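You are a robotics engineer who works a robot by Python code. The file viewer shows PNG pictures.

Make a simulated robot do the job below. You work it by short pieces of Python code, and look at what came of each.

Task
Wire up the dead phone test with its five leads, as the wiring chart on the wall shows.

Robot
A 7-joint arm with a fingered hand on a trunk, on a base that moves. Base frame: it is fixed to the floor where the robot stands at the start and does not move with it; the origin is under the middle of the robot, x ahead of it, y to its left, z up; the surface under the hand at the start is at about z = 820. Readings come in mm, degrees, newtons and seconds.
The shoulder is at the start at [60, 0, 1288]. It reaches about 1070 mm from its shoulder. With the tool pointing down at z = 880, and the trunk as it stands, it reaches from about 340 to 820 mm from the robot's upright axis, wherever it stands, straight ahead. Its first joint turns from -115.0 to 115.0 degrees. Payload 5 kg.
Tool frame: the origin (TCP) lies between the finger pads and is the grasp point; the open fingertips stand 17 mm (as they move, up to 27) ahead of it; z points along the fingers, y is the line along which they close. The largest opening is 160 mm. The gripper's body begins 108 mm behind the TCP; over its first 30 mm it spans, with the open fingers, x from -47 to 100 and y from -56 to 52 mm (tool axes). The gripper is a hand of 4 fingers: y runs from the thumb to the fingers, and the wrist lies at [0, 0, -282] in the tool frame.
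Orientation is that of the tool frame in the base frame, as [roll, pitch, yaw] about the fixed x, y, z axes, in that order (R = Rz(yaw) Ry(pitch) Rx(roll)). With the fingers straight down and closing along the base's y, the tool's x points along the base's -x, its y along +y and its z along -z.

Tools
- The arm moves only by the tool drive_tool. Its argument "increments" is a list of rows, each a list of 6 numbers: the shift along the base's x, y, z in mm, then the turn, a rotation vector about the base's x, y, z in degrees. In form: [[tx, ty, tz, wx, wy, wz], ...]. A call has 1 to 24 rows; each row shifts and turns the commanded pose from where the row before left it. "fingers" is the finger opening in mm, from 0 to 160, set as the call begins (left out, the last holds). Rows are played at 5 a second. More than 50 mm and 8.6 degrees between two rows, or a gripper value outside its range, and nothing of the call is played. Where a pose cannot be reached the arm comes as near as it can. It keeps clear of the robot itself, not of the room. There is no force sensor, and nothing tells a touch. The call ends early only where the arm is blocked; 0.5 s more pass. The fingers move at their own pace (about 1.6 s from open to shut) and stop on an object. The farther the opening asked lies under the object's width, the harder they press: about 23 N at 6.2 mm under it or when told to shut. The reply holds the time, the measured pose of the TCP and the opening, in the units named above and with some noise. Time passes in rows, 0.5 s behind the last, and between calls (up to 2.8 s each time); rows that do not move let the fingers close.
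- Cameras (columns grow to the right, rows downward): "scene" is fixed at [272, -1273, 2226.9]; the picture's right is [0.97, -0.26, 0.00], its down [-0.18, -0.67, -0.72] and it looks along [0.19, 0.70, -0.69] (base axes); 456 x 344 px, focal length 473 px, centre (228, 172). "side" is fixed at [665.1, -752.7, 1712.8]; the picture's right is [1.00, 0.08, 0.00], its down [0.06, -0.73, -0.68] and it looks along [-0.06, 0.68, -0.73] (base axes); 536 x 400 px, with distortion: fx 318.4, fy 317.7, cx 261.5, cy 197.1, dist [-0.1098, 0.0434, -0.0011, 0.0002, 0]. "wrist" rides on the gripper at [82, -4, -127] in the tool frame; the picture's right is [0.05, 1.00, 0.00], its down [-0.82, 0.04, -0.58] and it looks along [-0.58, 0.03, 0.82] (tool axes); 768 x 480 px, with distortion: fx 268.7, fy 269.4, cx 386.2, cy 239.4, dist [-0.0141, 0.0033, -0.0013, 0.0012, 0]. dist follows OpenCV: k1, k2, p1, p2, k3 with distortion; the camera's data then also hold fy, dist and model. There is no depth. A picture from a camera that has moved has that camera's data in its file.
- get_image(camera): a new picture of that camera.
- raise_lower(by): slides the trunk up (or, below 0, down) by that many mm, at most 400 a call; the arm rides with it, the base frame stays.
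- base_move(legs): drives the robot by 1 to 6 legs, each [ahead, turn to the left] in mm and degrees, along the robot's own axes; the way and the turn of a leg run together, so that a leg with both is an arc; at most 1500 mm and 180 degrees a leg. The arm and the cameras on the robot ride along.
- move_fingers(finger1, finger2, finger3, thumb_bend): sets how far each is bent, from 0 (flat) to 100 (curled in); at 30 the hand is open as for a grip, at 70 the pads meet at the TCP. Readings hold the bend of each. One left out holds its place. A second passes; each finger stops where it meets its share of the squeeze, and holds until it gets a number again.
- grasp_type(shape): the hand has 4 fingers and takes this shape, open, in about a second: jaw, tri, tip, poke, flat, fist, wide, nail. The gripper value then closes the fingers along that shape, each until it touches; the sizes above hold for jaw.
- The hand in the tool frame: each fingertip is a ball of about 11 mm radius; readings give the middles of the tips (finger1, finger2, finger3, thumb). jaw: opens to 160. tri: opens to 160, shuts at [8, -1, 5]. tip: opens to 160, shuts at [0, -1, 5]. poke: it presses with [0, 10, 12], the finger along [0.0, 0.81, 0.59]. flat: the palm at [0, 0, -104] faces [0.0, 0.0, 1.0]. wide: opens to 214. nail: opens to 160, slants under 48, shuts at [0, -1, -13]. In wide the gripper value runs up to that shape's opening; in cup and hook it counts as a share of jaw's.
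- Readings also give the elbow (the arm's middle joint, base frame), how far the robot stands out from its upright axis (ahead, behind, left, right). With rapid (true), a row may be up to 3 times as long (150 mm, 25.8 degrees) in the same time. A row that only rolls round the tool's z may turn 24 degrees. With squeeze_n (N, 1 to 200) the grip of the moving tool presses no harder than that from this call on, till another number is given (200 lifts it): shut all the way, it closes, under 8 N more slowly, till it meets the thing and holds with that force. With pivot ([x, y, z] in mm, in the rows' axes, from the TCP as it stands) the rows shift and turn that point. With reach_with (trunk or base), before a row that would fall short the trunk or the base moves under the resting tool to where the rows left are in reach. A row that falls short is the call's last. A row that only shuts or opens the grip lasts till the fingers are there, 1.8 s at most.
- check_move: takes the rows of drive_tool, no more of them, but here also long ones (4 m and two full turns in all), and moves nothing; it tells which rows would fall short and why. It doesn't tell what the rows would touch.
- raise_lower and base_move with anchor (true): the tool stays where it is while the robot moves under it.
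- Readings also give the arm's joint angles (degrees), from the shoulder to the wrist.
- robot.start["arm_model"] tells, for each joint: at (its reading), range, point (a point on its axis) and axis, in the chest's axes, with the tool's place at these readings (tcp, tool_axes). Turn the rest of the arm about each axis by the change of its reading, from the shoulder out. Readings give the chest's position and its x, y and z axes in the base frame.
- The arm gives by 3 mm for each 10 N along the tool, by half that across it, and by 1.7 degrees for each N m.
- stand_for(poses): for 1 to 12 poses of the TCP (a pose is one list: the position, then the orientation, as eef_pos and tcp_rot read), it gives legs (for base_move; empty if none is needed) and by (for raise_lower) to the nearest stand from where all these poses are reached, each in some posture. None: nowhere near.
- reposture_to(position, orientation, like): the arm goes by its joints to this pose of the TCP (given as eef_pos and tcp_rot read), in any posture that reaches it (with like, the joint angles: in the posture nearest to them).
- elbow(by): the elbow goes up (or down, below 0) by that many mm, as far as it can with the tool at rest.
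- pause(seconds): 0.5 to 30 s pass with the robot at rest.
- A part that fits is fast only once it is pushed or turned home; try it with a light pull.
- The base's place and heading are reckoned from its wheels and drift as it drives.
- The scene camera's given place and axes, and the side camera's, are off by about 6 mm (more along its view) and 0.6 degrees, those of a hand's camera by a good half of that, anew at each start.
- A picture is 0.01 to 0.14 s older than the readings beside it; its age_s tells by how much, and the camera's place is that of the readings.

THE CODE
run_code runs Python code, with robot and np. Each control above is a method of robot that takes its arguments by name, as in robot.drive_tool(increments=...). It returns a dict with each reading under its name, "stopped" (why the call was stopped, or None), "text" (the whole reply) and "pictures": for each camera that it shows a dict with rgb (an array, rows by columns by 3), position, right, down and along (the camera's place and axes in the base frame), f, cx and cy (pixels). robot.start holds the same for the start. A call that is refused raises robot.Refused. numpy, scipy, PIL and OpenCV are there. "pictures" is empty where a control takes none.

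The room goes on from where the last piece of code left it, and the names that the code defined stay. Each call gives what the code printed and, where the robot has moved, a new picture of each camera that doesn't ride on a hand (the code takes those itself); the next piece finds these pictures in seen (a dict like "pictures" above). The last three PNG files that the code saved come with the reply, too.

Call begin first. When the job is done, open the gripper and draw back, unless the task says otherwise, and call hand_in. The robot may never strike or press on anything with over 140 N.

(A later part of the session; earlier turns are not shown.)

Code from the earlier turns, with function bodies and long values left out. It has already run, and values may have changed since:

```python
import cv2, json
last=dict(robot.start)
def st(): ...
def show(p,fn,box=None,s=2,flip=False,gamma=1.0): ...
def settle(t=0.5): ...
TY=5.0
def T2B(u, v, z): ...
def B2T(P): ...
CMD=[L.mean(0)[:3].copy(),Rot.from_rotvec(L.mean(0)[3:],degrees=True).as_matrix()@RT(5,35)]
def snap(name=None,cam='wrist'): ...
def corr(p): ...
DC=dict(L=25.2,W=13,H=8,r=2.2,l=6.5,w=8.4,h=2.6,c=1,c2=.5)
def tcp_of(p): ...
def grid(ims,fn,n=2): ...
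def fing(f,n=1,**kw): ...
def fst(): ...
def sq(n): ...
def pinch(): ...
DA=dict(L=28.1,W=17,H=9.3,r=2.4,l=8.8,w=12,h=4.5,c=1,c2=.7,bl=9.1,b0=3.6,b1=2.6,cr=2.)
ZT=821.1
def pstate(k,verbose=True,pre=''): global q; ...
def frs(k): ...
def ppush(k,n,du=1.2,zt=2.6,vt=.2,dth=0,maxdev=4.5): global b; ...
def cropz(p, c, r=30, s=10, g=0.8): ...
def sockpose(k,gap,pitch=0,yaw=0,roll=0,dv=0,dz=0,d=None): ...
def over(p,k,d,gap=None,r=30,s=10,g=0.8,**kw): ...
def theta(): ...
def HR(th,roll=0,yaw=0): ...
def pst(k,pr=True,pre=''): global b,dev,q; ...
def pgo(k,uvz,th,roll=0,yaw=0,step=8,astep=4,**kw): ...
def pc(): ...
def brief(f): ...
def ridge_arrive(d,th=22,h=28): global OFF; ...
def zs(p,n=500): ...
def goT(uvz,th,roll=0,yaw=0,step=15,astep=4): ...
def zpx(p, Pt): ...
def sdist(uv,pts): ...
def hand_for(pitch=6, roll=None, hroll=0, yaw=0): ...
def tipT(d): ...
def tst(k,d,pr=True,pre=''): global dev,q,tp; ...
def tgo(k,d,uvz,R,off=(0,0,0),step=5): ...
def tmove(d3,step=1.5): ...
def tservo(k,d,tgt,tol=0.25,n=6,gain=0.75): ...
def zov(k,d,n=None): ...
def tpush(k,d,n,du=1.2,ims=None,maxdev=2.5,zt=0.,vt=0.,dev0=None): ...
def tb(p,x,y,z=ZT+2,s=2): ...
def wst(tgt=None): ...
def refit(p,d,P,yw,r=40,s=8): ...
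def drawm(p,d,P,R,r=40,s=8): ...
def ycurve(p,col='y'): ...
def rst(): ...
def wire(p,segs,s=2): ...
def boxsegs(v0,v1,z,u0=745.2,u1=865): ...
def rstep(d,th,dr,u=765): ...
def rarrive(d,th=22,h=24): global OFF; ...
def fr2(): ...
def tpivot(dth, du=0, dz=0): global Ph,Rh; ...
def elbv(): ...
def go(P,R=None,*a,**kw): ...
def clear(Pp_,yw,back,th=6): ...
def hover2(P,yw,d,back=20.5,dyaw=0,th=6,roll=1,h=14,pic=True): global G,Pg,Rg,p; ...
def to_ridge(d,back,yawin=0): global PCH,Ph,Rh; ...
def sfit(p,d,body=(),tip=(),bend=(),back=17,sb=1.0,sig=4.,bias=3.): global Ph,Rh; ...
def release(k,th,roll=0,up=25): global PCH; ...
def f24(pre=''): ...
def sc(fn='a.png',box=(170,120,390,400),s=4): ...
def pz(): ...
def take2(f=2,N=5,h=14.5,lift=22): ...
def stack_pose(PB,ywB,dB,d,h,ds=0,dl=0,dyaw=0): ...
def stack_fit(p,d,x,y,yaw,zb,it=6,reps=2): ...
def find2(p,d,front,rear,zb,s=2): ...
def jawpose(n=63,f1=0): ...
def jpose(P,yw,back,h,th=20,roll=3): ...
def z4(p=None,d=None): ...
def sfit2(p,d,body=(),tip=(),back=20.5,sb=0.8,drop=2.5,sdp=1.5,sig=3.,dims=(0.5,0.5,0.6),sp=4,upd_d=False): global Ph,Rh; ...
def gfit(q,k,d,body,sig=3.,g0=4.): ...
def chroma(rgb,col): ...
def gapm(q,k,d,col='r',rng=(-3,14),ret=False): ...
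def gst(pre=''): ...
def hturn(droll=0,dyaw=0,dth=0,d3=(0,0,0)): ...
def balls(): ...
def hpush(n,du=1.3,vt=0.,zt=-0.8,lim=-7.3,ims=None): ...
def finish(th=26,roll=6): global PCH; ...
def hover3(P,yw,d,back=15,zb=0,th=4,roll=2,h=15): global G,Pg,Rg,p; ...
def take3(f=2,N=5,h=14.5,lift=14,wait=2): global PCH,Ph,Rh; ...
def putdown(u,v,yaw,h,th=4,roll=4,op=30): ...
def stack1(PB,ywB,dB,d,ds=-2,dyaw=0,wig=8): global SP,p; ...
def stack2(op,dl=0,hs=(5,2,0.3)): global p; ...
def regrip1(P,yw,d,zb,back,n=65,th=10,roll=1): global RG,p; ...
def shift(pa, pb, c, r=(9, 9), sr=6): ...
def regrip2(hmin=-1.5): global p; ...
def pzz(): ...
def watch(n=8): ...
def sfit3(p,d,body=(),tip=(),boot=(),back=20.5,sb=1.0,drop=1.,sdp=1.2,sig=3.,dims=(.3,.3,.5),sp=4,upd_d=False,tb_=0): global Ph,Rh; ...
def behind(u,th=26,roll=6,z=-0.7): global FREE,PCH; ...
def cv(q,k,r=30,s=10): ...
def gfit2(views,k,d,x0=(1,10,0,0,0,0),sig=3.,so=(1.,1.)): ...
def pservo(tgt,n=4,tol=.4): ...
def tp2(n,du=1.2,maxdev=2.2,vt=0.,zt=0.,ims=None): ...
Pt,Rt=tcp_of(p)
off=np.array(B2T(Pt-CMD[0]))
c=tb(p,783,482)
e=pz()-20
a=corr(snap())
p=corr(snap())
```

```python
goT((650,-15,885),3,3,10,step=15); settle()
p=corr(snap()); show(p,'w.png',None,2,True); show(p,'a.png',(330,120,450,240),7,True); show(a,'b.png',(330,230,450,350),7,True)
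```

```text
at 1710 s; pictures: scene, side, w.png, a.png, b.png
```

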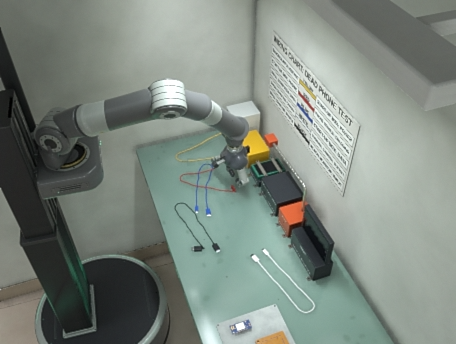

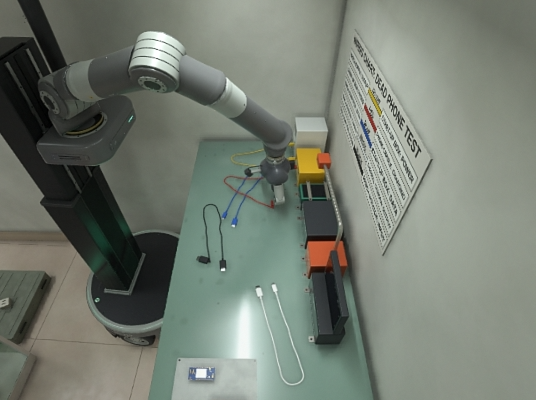

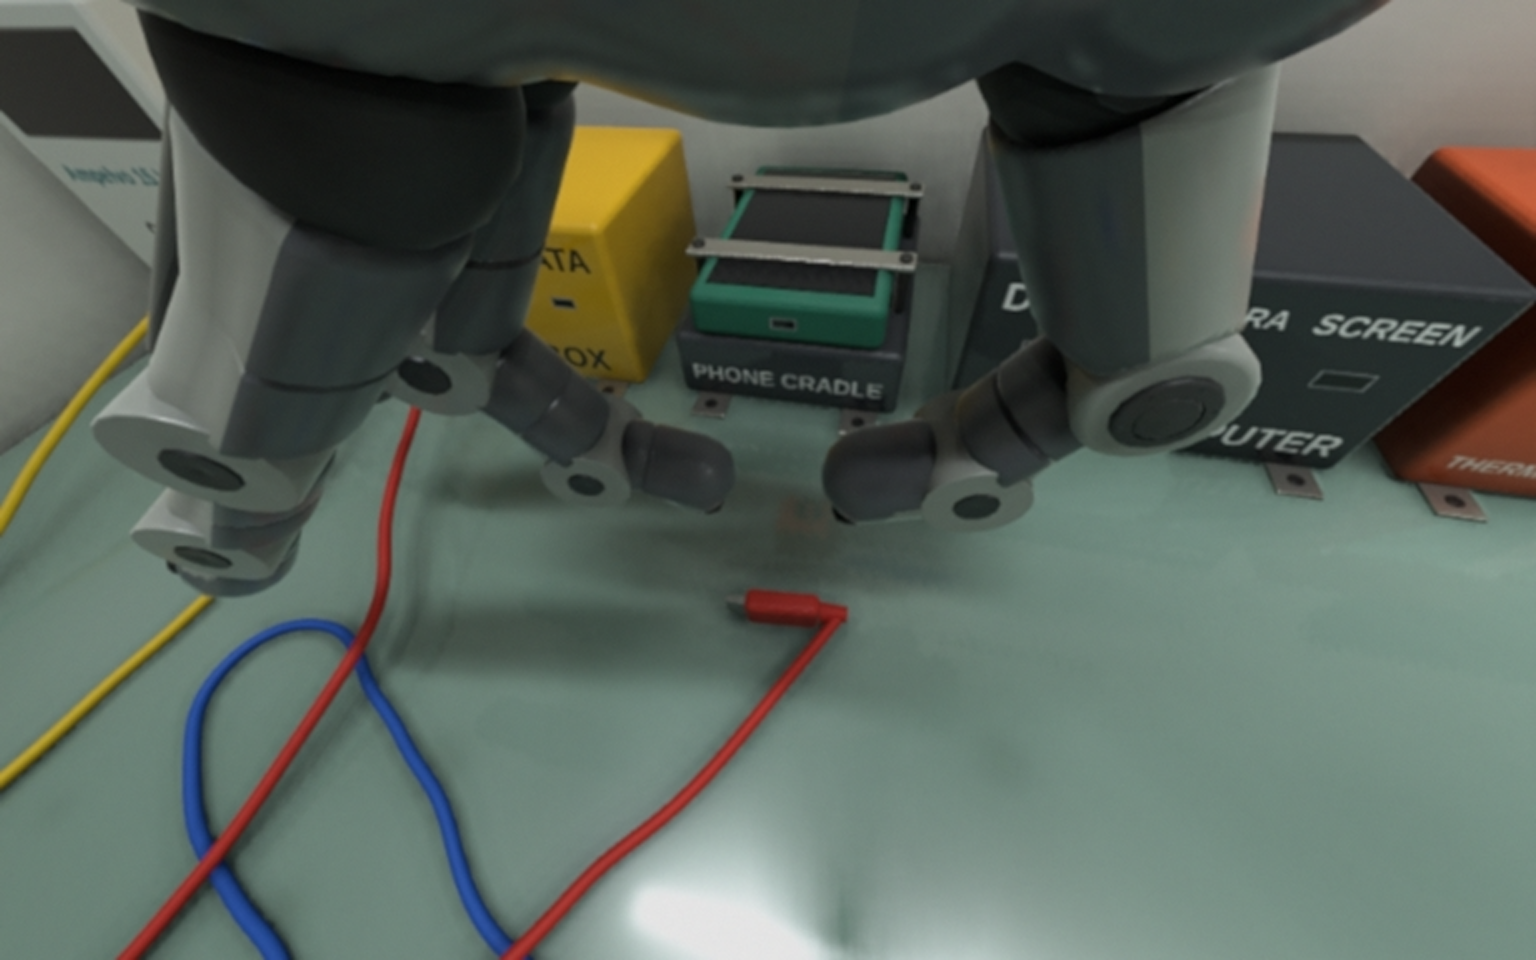

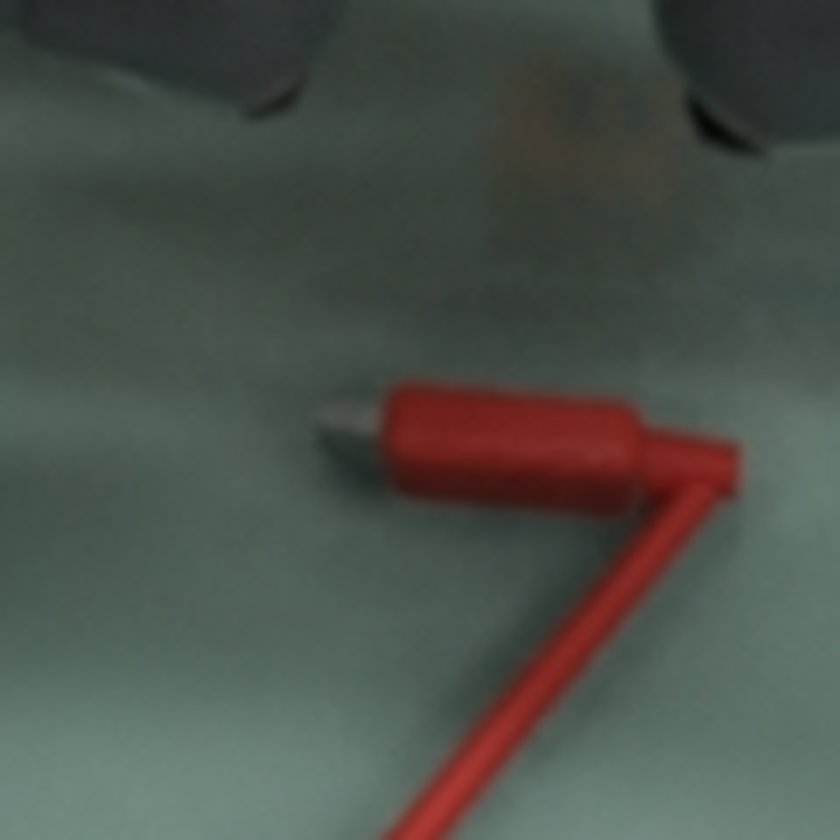

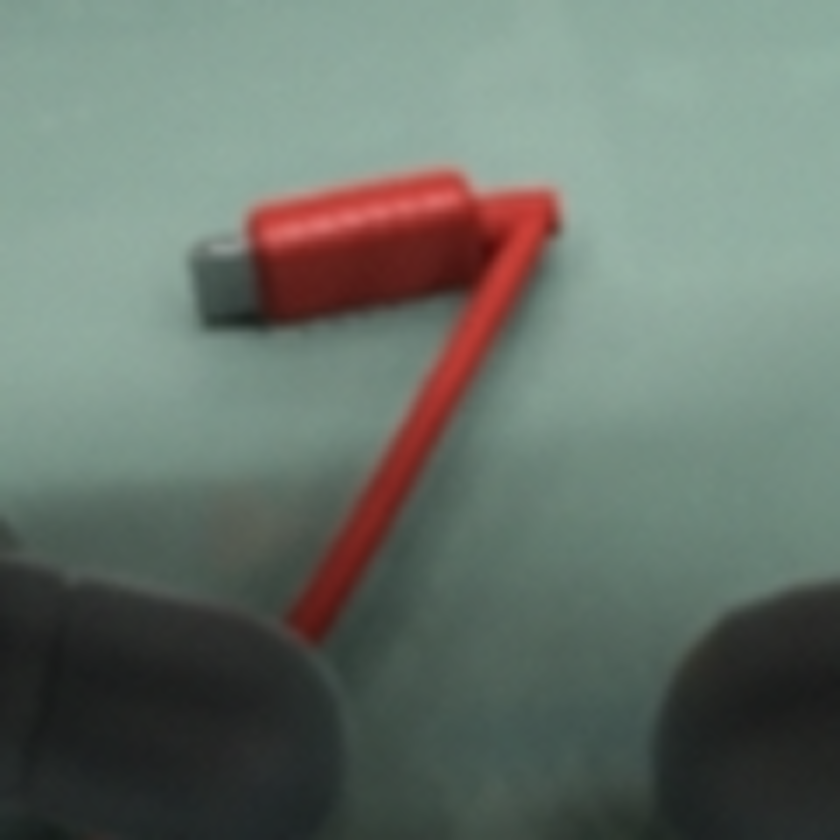

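```python
S_=tb(p,746,605,ZT+8);R_=tb(p,820,610,ZT+8);H_=tb(p,843,613,ZT+7);print(S_,R_,H_)
Pt,Rt=tcp_of(p); off=np.array(B2T(Pt-CMD[0])); print(off)
fing(40,n=3); fst(); PCH=np.array(last['fingertips'][1])
t0=np.array([S_[0]-21-off[0],S_[1]-2-off[1]])
goT((t0[0],t0[1],ZT+40),3,0,0,step=10); goT((t0[0],t0[1],ZT+22),3,0,0,step=5); settle()
p=corr(snap()); Pt,Rt=tcp_of(p); print(np.array(B2T(Pt+Rt@PCH))-[0,0,ZT],np.array(B2T(Pt+Rt@np.array(last['fingertips'][3])))-[0,0,ZT]); show(p,'w.png',None,2,True)
```

```text
[641.  -6. 829.] [645. -30. 829.] [646. -38. 828.]
[ 3.16 -0.41 -0.12]
  z [652.8, 43.1, 873.3] w 37.7 [2.0, 64.0, 2.0, 50.0] [[29.4, 125.3, -14.3], [-0.2, 31.0, -11.4], [-29.9, 125.9, -14.9], [-0.8, -33.1, -14.0]]
[618.86  -7.35  22.47] [619.95 -71.46  24.68]
at 1715 s; pictures: scene, side, w.png
```

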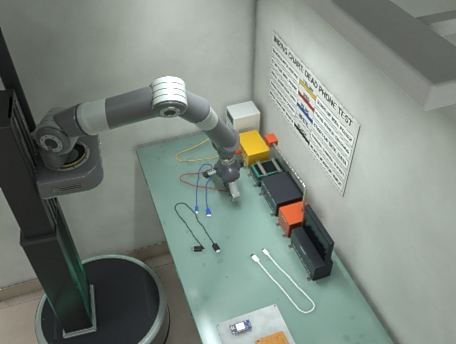

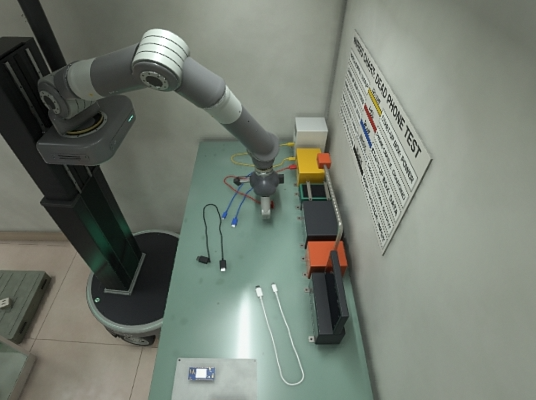

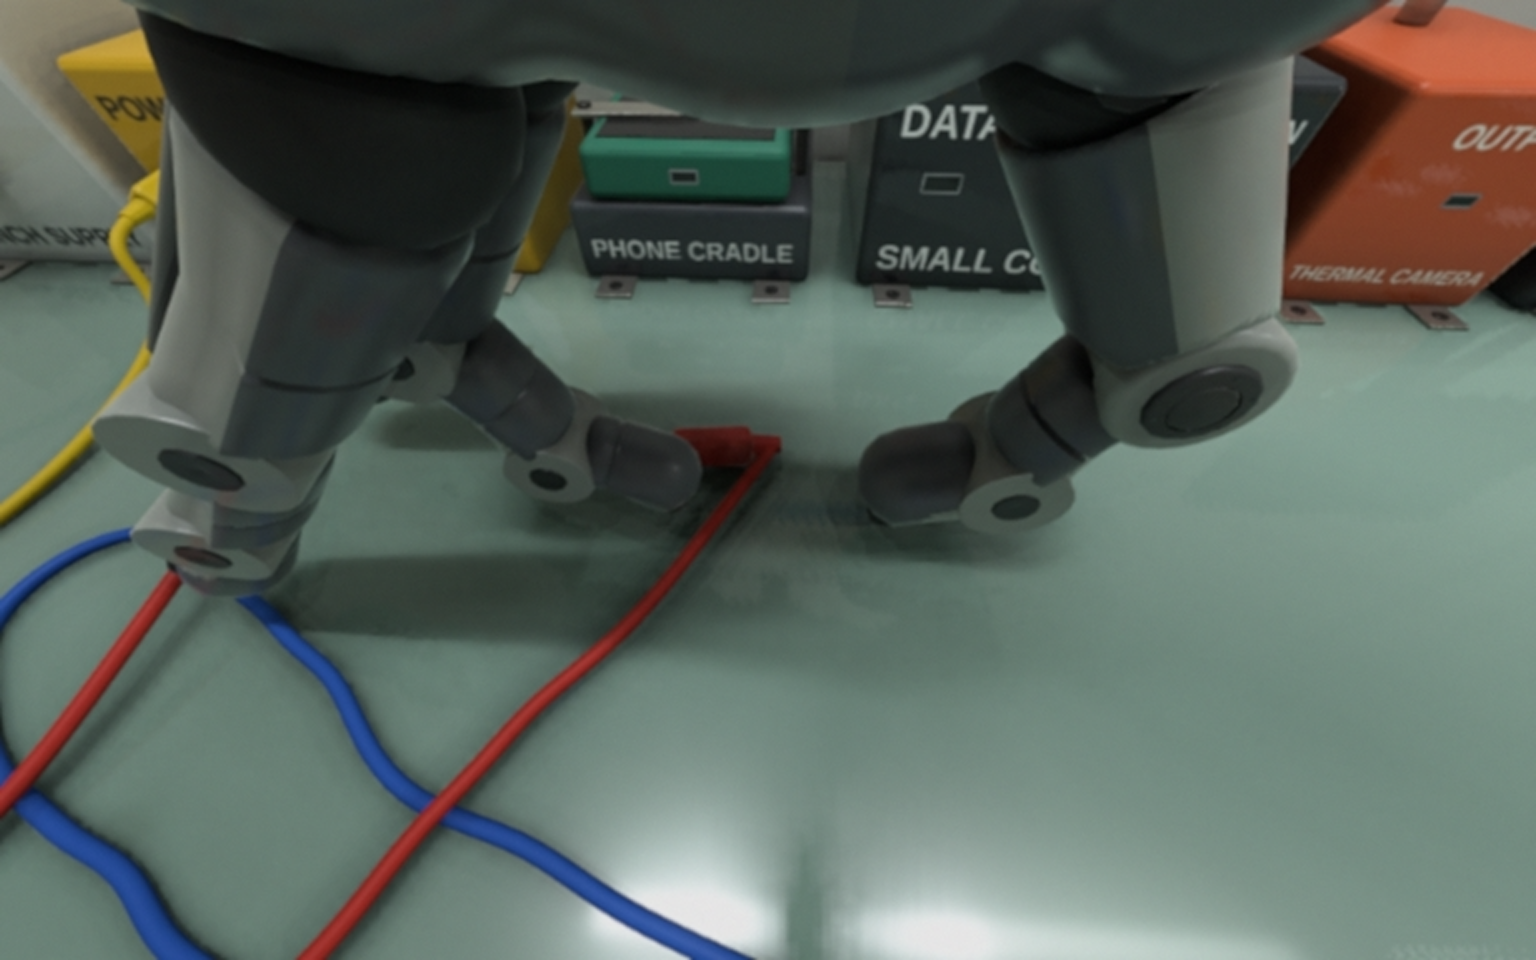

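```python
ims=[]
tmove([0,-2,-6.5],step=3)
for dv in [(10,0),(6,-1),(6,-2),(6,-3)]:
    tmove([dv[0],dv[1],0],step=2); p=corr(snap()); ims.append(cv2.resize(np.ascontiguousarray(p['rgb'][210:310,350:470][::-1,::-1]),None,fx=4,fy=4,interpolation=cv2.INTER_CUBIC))
grid(ims,'a.png',2)
```

```text
at 1723 s; pictures: scene, side, a.png
```

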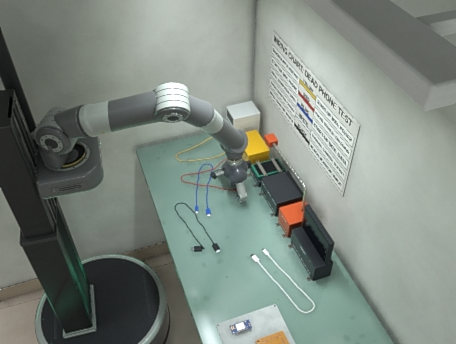

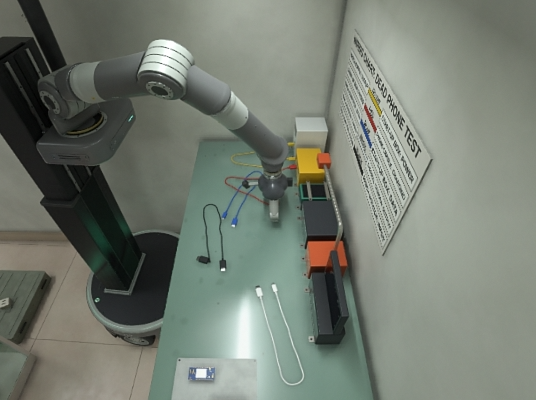

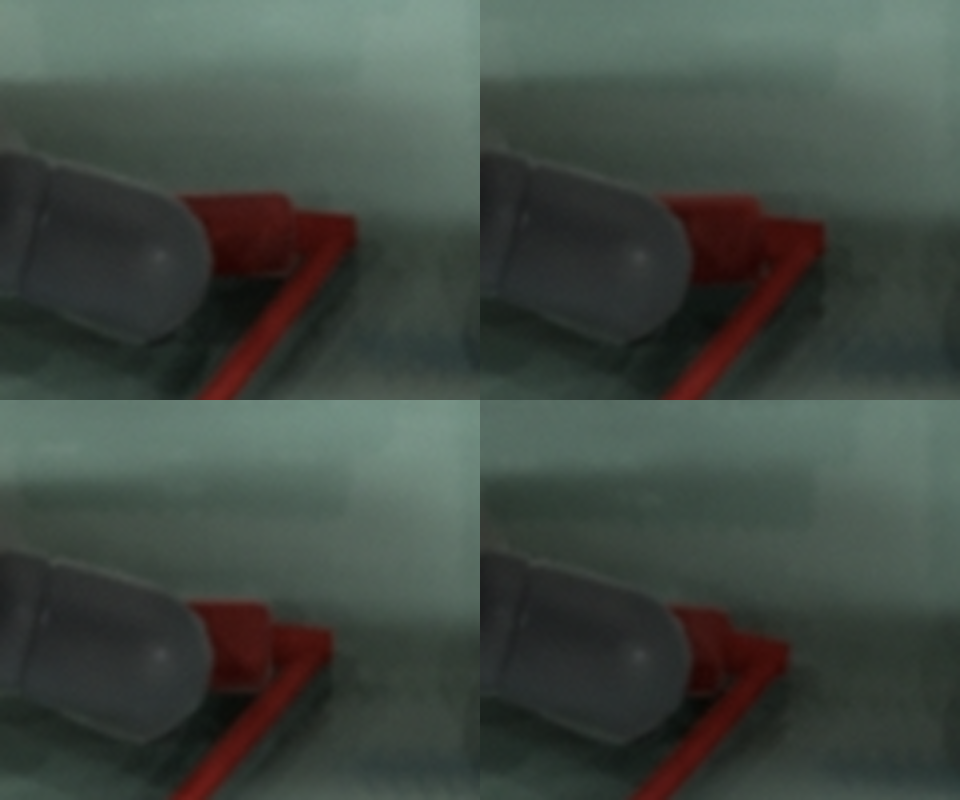

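```python
go(CMD[0]+T2B(-6,0,4),CMD[1],step=4); go(CMD[0]+T2B(0,20,35),CMD[1],step=10); settle()
p=corr(snap()); show(p,'w.png',None,2,True); show(p,'a.png',(310,160,430,280),7,True)
```

```text
go err [4.38 0.28 0.09] [0.29 0.13 0.12]
at 1726 s; pictures: scene, side, w.png, a.png
```

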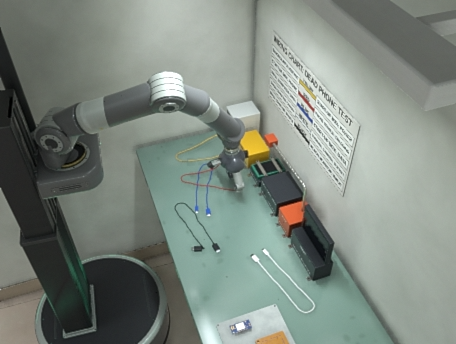

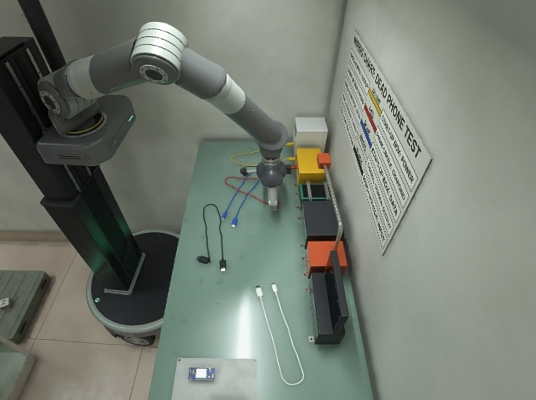

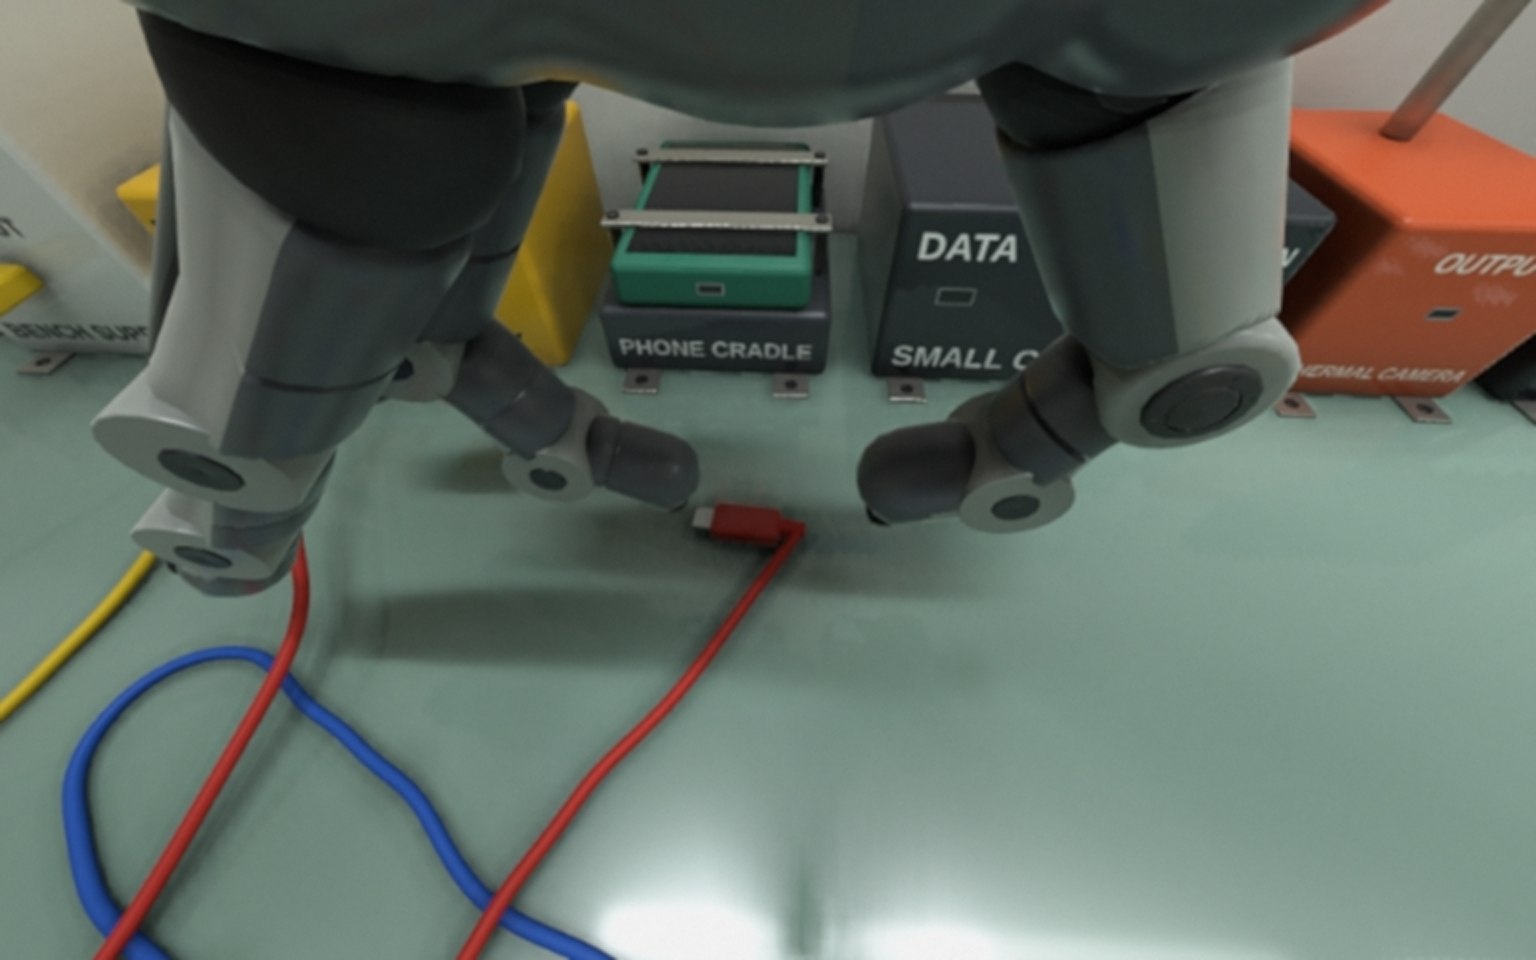

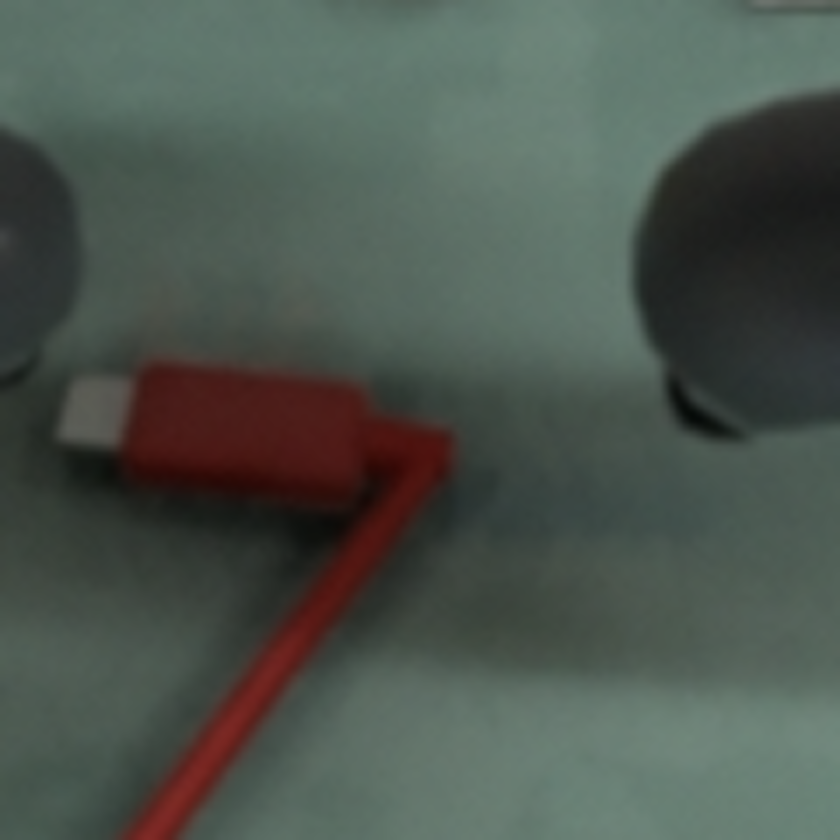

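```python
pts=[tb(p,*xy) for xy in [(800,530),(750,597),(700,665),(660,712),(600,772),(500,905)]]; print(pts)
Pt,Rt=tcp_of(p); off=np.array(B2T(Pt-CMD[0])); print(off)
fing(20,n=3); PCH=pinch(); c=tb(p,680,690); print(c)
goT((c[0]-off[0],c[1]-off[1],ZT+45),3,4,-36,step=12,astep=6);goT((c[0]-off[0],c[1]-off[1],ZT+20),3,4,-36,step=8); settle(); e=pz()-20; print(e)
p=corr(snap()); show(p,'w.png',None,2,True)
```

```text
[array([661., -37., 823.]), array([634., -20., 823.]), array([611.,  -6., 823.]), array([596.,   3., 823.]), array([580.,  17., 823.]), array([551.,  35., 823.])]
[ 3.41 -0.98 -0.12]
[603.  -1. 823.]
go err [4.61 0.45 0.39] [-0.08 -0.31  0.21]
go err [3.91 0.45 0.99] [ 0.08 -0.05  0.31]
1.1922508252442867
at 1731 s; pictures: scene, side, w.png
```

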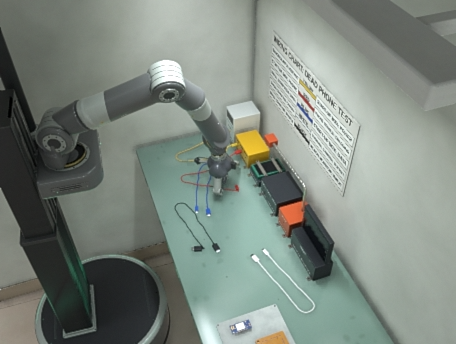

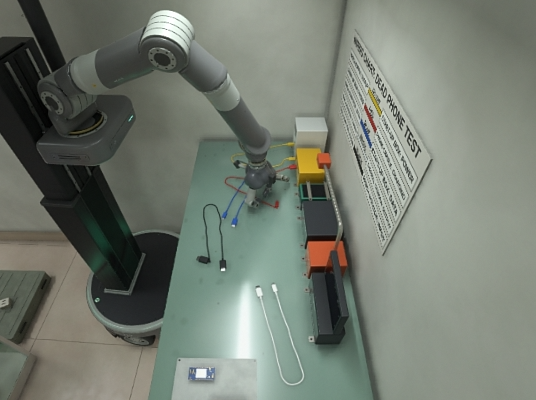

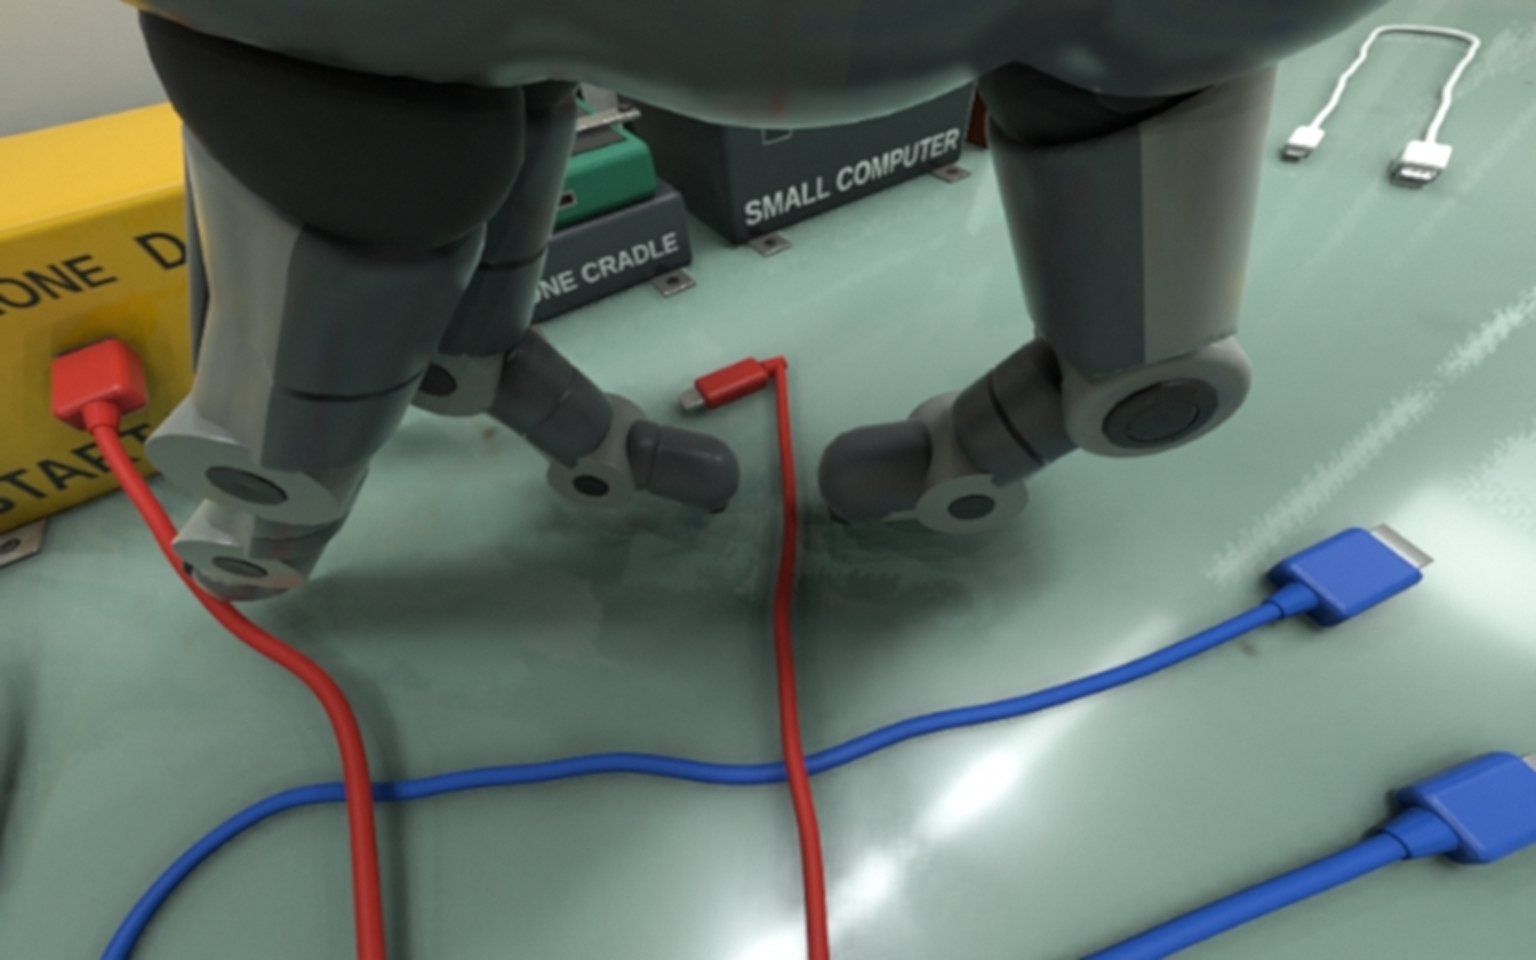

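```python
tmove([0,0,-6.7],step=2); print(pz())
fing(3,n=5,squeeze_n=5); fst(); ims=[]
cz_=lambda p:cv2.resize(np.ascontiguousarray(p['rgb'][210:330,330:450][::-1,::-1]),None,fx=3.5,fy=3.5,interpolation=cv2.INTER_CUBIC)
for i in range(3):
    tmove([-13,1,0],step=3); ims.append(cz_(snap()))
fing(22,n=5); settle(); p=corr(snap()); ims.append(cz_(p)); grid(ims,'a.png',2)
```

```text
13.392250825244219
  z [602.6, 53.3, 821.7] w 0.3 [15.0, 75.0, 18.0, 84.0] [[29.4, 106.1, -0.9], [-0.5, 7.6, -10.7], [-30.3, 106.0, -1.5], [0.6, -12.0, -13.6]]
go err [4.48 0.32 0.69] [ 0.2  -0.24  0.33]
go err [4.32 0.76 0.79] [ 0.37 -0.35  0.24]
at 1743 s; pictures: scene, side, a.png
```

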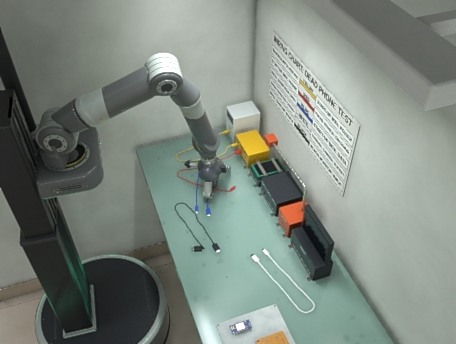

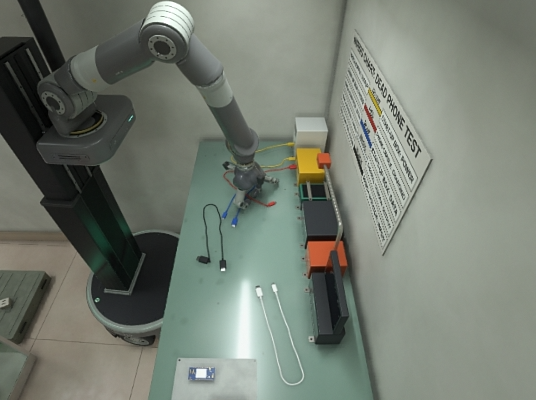

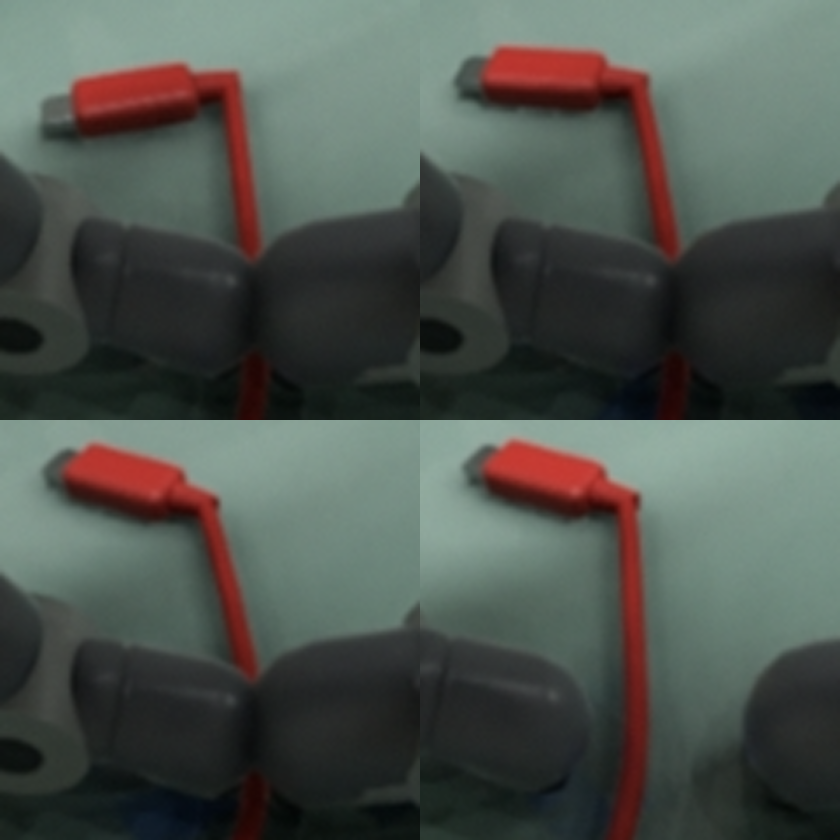

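```python
go(CMD[0]+T2B(0,-8,45),CMD[1],step=8); sq(200); fing(22,n=1); PCH=pinch()
goT((625,-25,885),3,3,20,step=15,astep=7); settle()
p=corr(snap()); show(p,'w.png',None,2,True); st()
```

```text
go err [4.52 1.13 0.79] [-0.03 -0.23  0.31]
t 1747.5 pos [628.4, 30.8, 873.8] rot [176.7, 2.9, -155.3] w 22.3 J [27.7, 62.9, 38.5, 96.6, -63.6, 44.4, -89.4] elb [389.8, -145.6, 1435.1] chest [1.1, -0.5, 1284.3]
at 1747 s; pictures: scene, side, w.png
```

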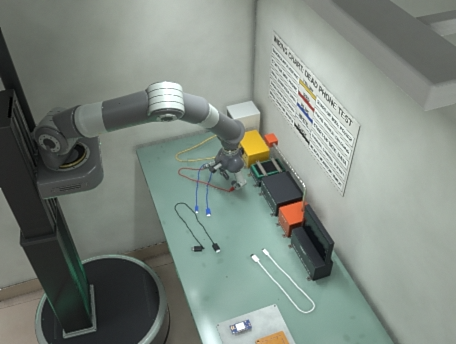

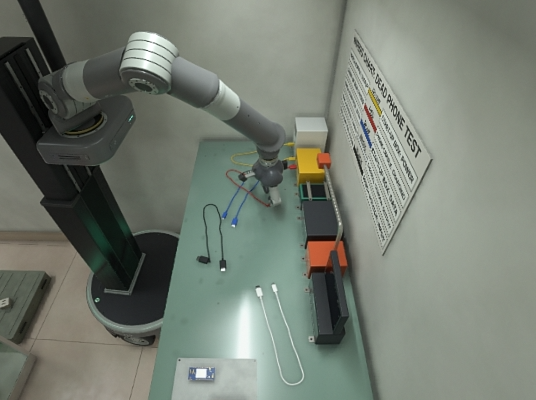

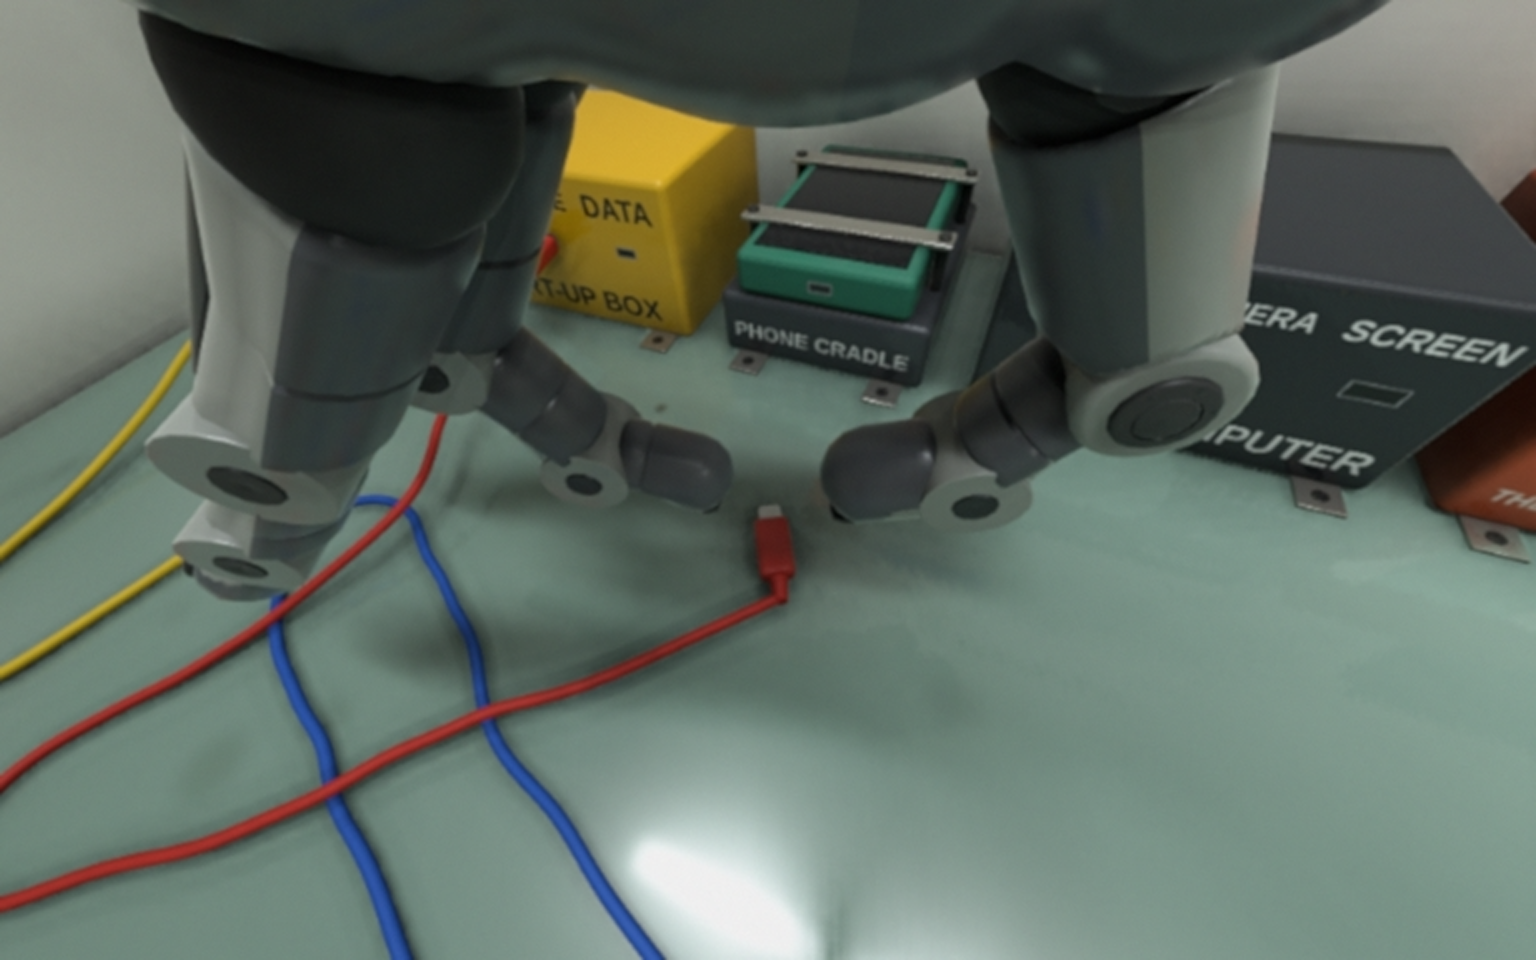

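```python
P,yw=find2(p,DC,(771,518),(777,572),0); PRC=(P,yw)
goT((520,-70,880),3,3,-40,step=20,astep=7); settle()
p=corr(snap()); show(p,'w.png',None,2,True); st()
```

```text
click [651.5  47.3 828.7] 32.5 len 23.0
plug [651.92  47.73 824.7 ] yaw 33.2 e 3.8
go err [ 3.33  1.51 -1.98] [ 0.34 -0.37 -0.02]
t 1750.1 pos [528.8, -23.2, 865.6] rot [176.7, 3.1, 145.0] w 22.3 J [20.8, 49.2, 19.0, 118.2, -57.1, 18.4, -17.5] elb [359.2, -100.1, 1506.5] chest [-0.9, 0.0, 1283.3]
at 1750 s; pictures: scene, side, w.png
```

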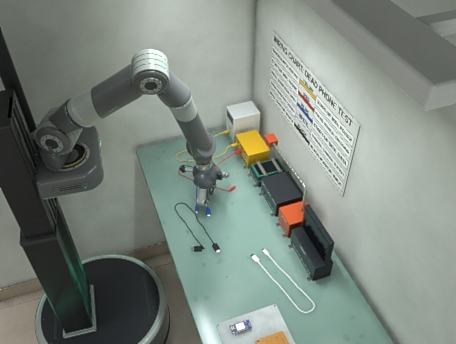

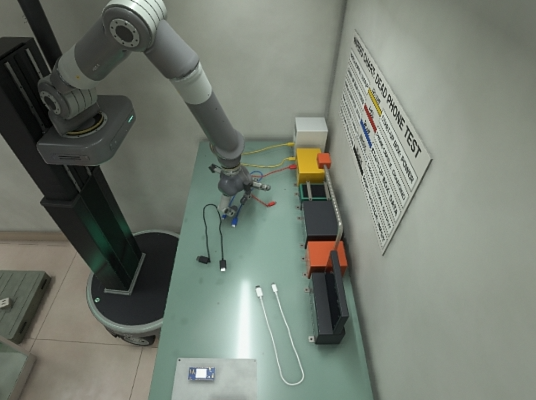

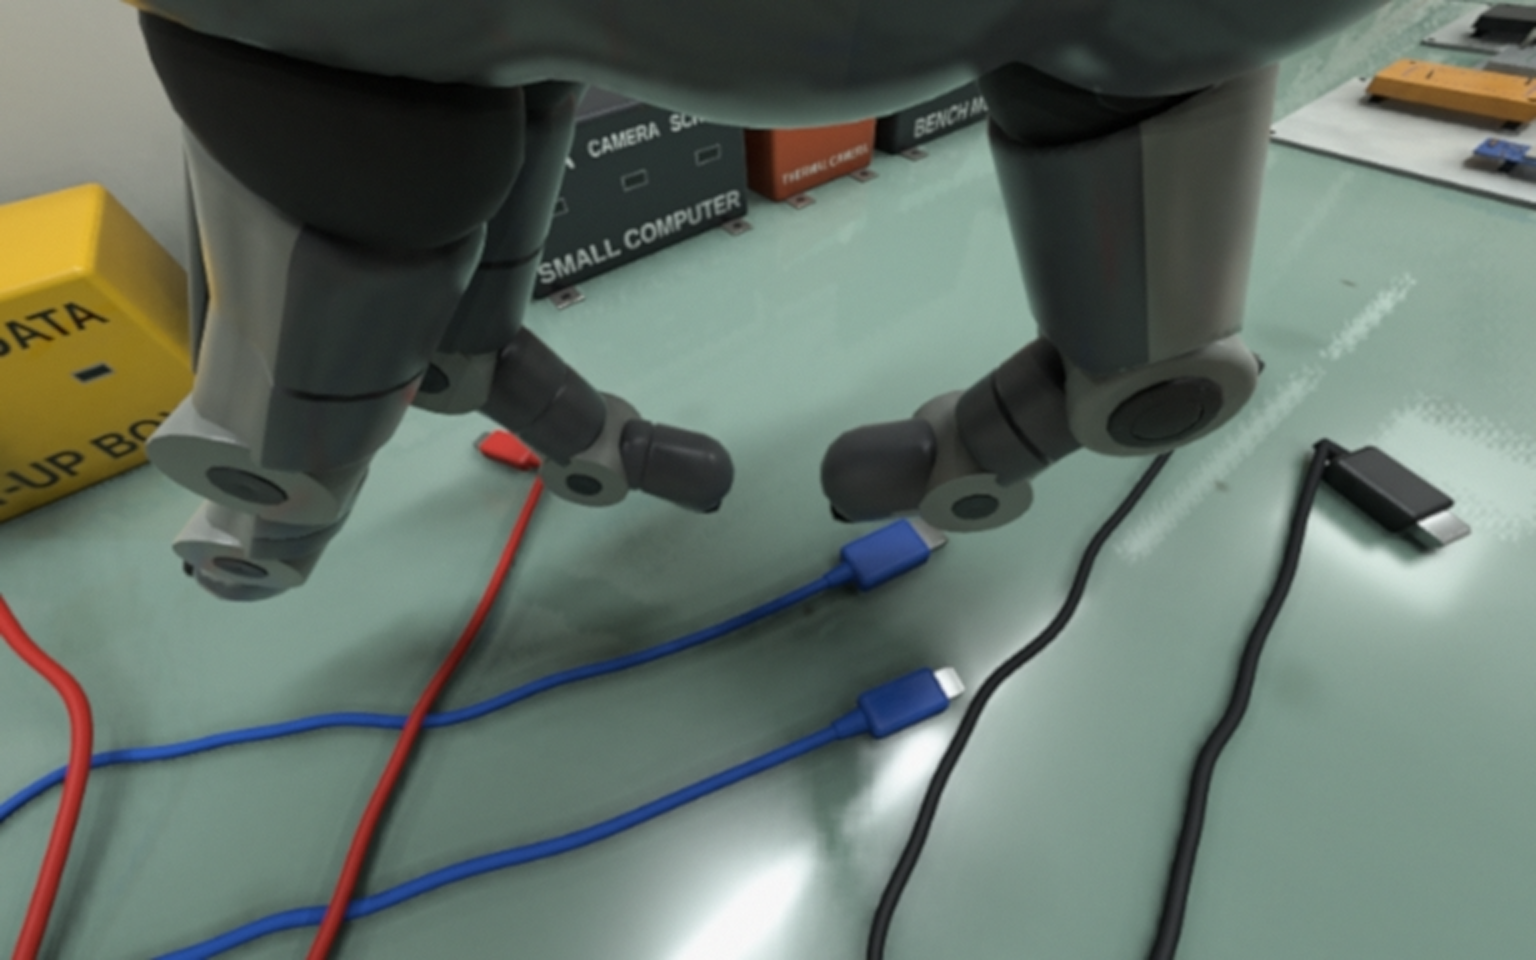

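```python
PB,ywB=find2(p,DA,(918,533),(852,565),0); print(np.array(B2T(PB)).round(1),ywB-TY)
show(p,'a.png',(280,170,380,240),8,True)
goT((600,-30,880),3,3,20,step=20,astep=7)
d=DC; hover3(PRC[0],PRC[1],d,back=13,zb=0,roll=2.5)
```

```text
click [513.5 -72.  829.7] -95.8 len 26.7
plug [513.2 -71.9 825.2] yaw -96.9 e 4.1
[ 505.  -116.4  825.2] -101.89043515133089
go err [ 4.09  0.6  -0.4 ] [0.33 0.21 0.28]
seen [652.8 -10.9 824.7] 28.7 e 5.1 shift [-0.6 -1.7  0. ] off [ 2.5 -0.4  0.1]
t 1754.7 pos [645.4, 42.3, 834.5] rot [177.1, 4.1, -146.8] w 22.3 J [25.7, 68.7, 38.0, 91.7, -67.0, 43.6, -95.9] elb [409.0, -138.4, 1395.6] chest [0.1, -1.1, 1282.1]
at 1755 s; pictures: scene, side, a.png, b.png
```

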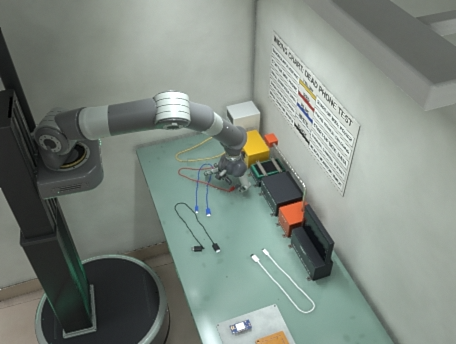

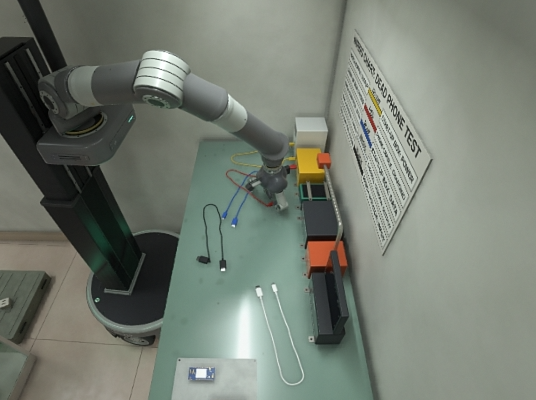

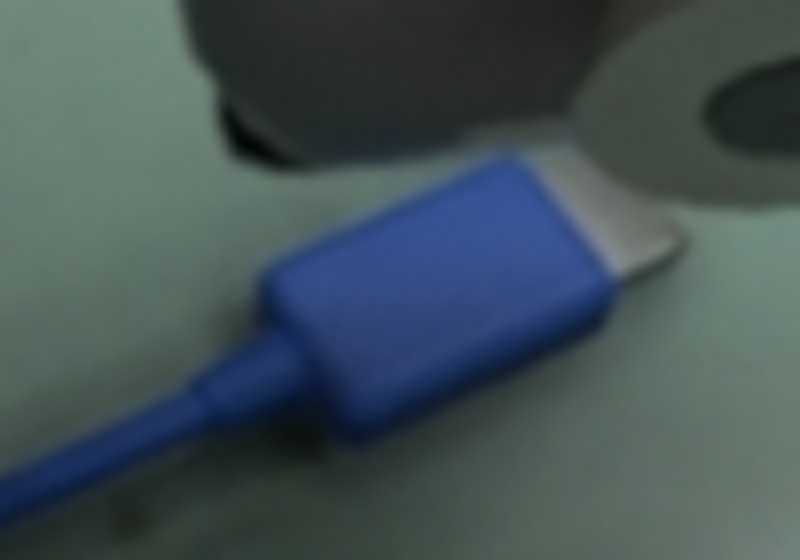

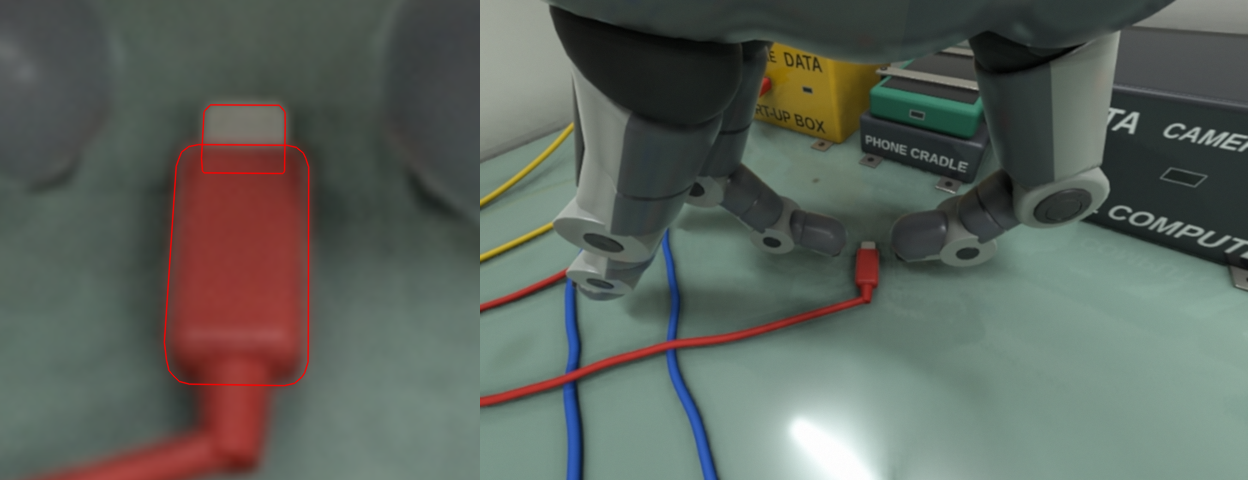

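```python
p=take3(f=0,N=5,h=14)
```

```text
dz 0.1 h 13.7
w 6.3 [11.0, 74.0, 11.0, 59.0]
w 5.2
  z [640.7, 40.4, 836.8] w 5.1 [22.0, 74.0, 22.0, 59.0] [[29.3, 100.7, 2.1], [-0.4, 12.0, -12.9], [-30.5, 100.1, 2.1], [0.3, -16.9, -13.9]]
at 1765 s; pictures: scene, side, a.png
```

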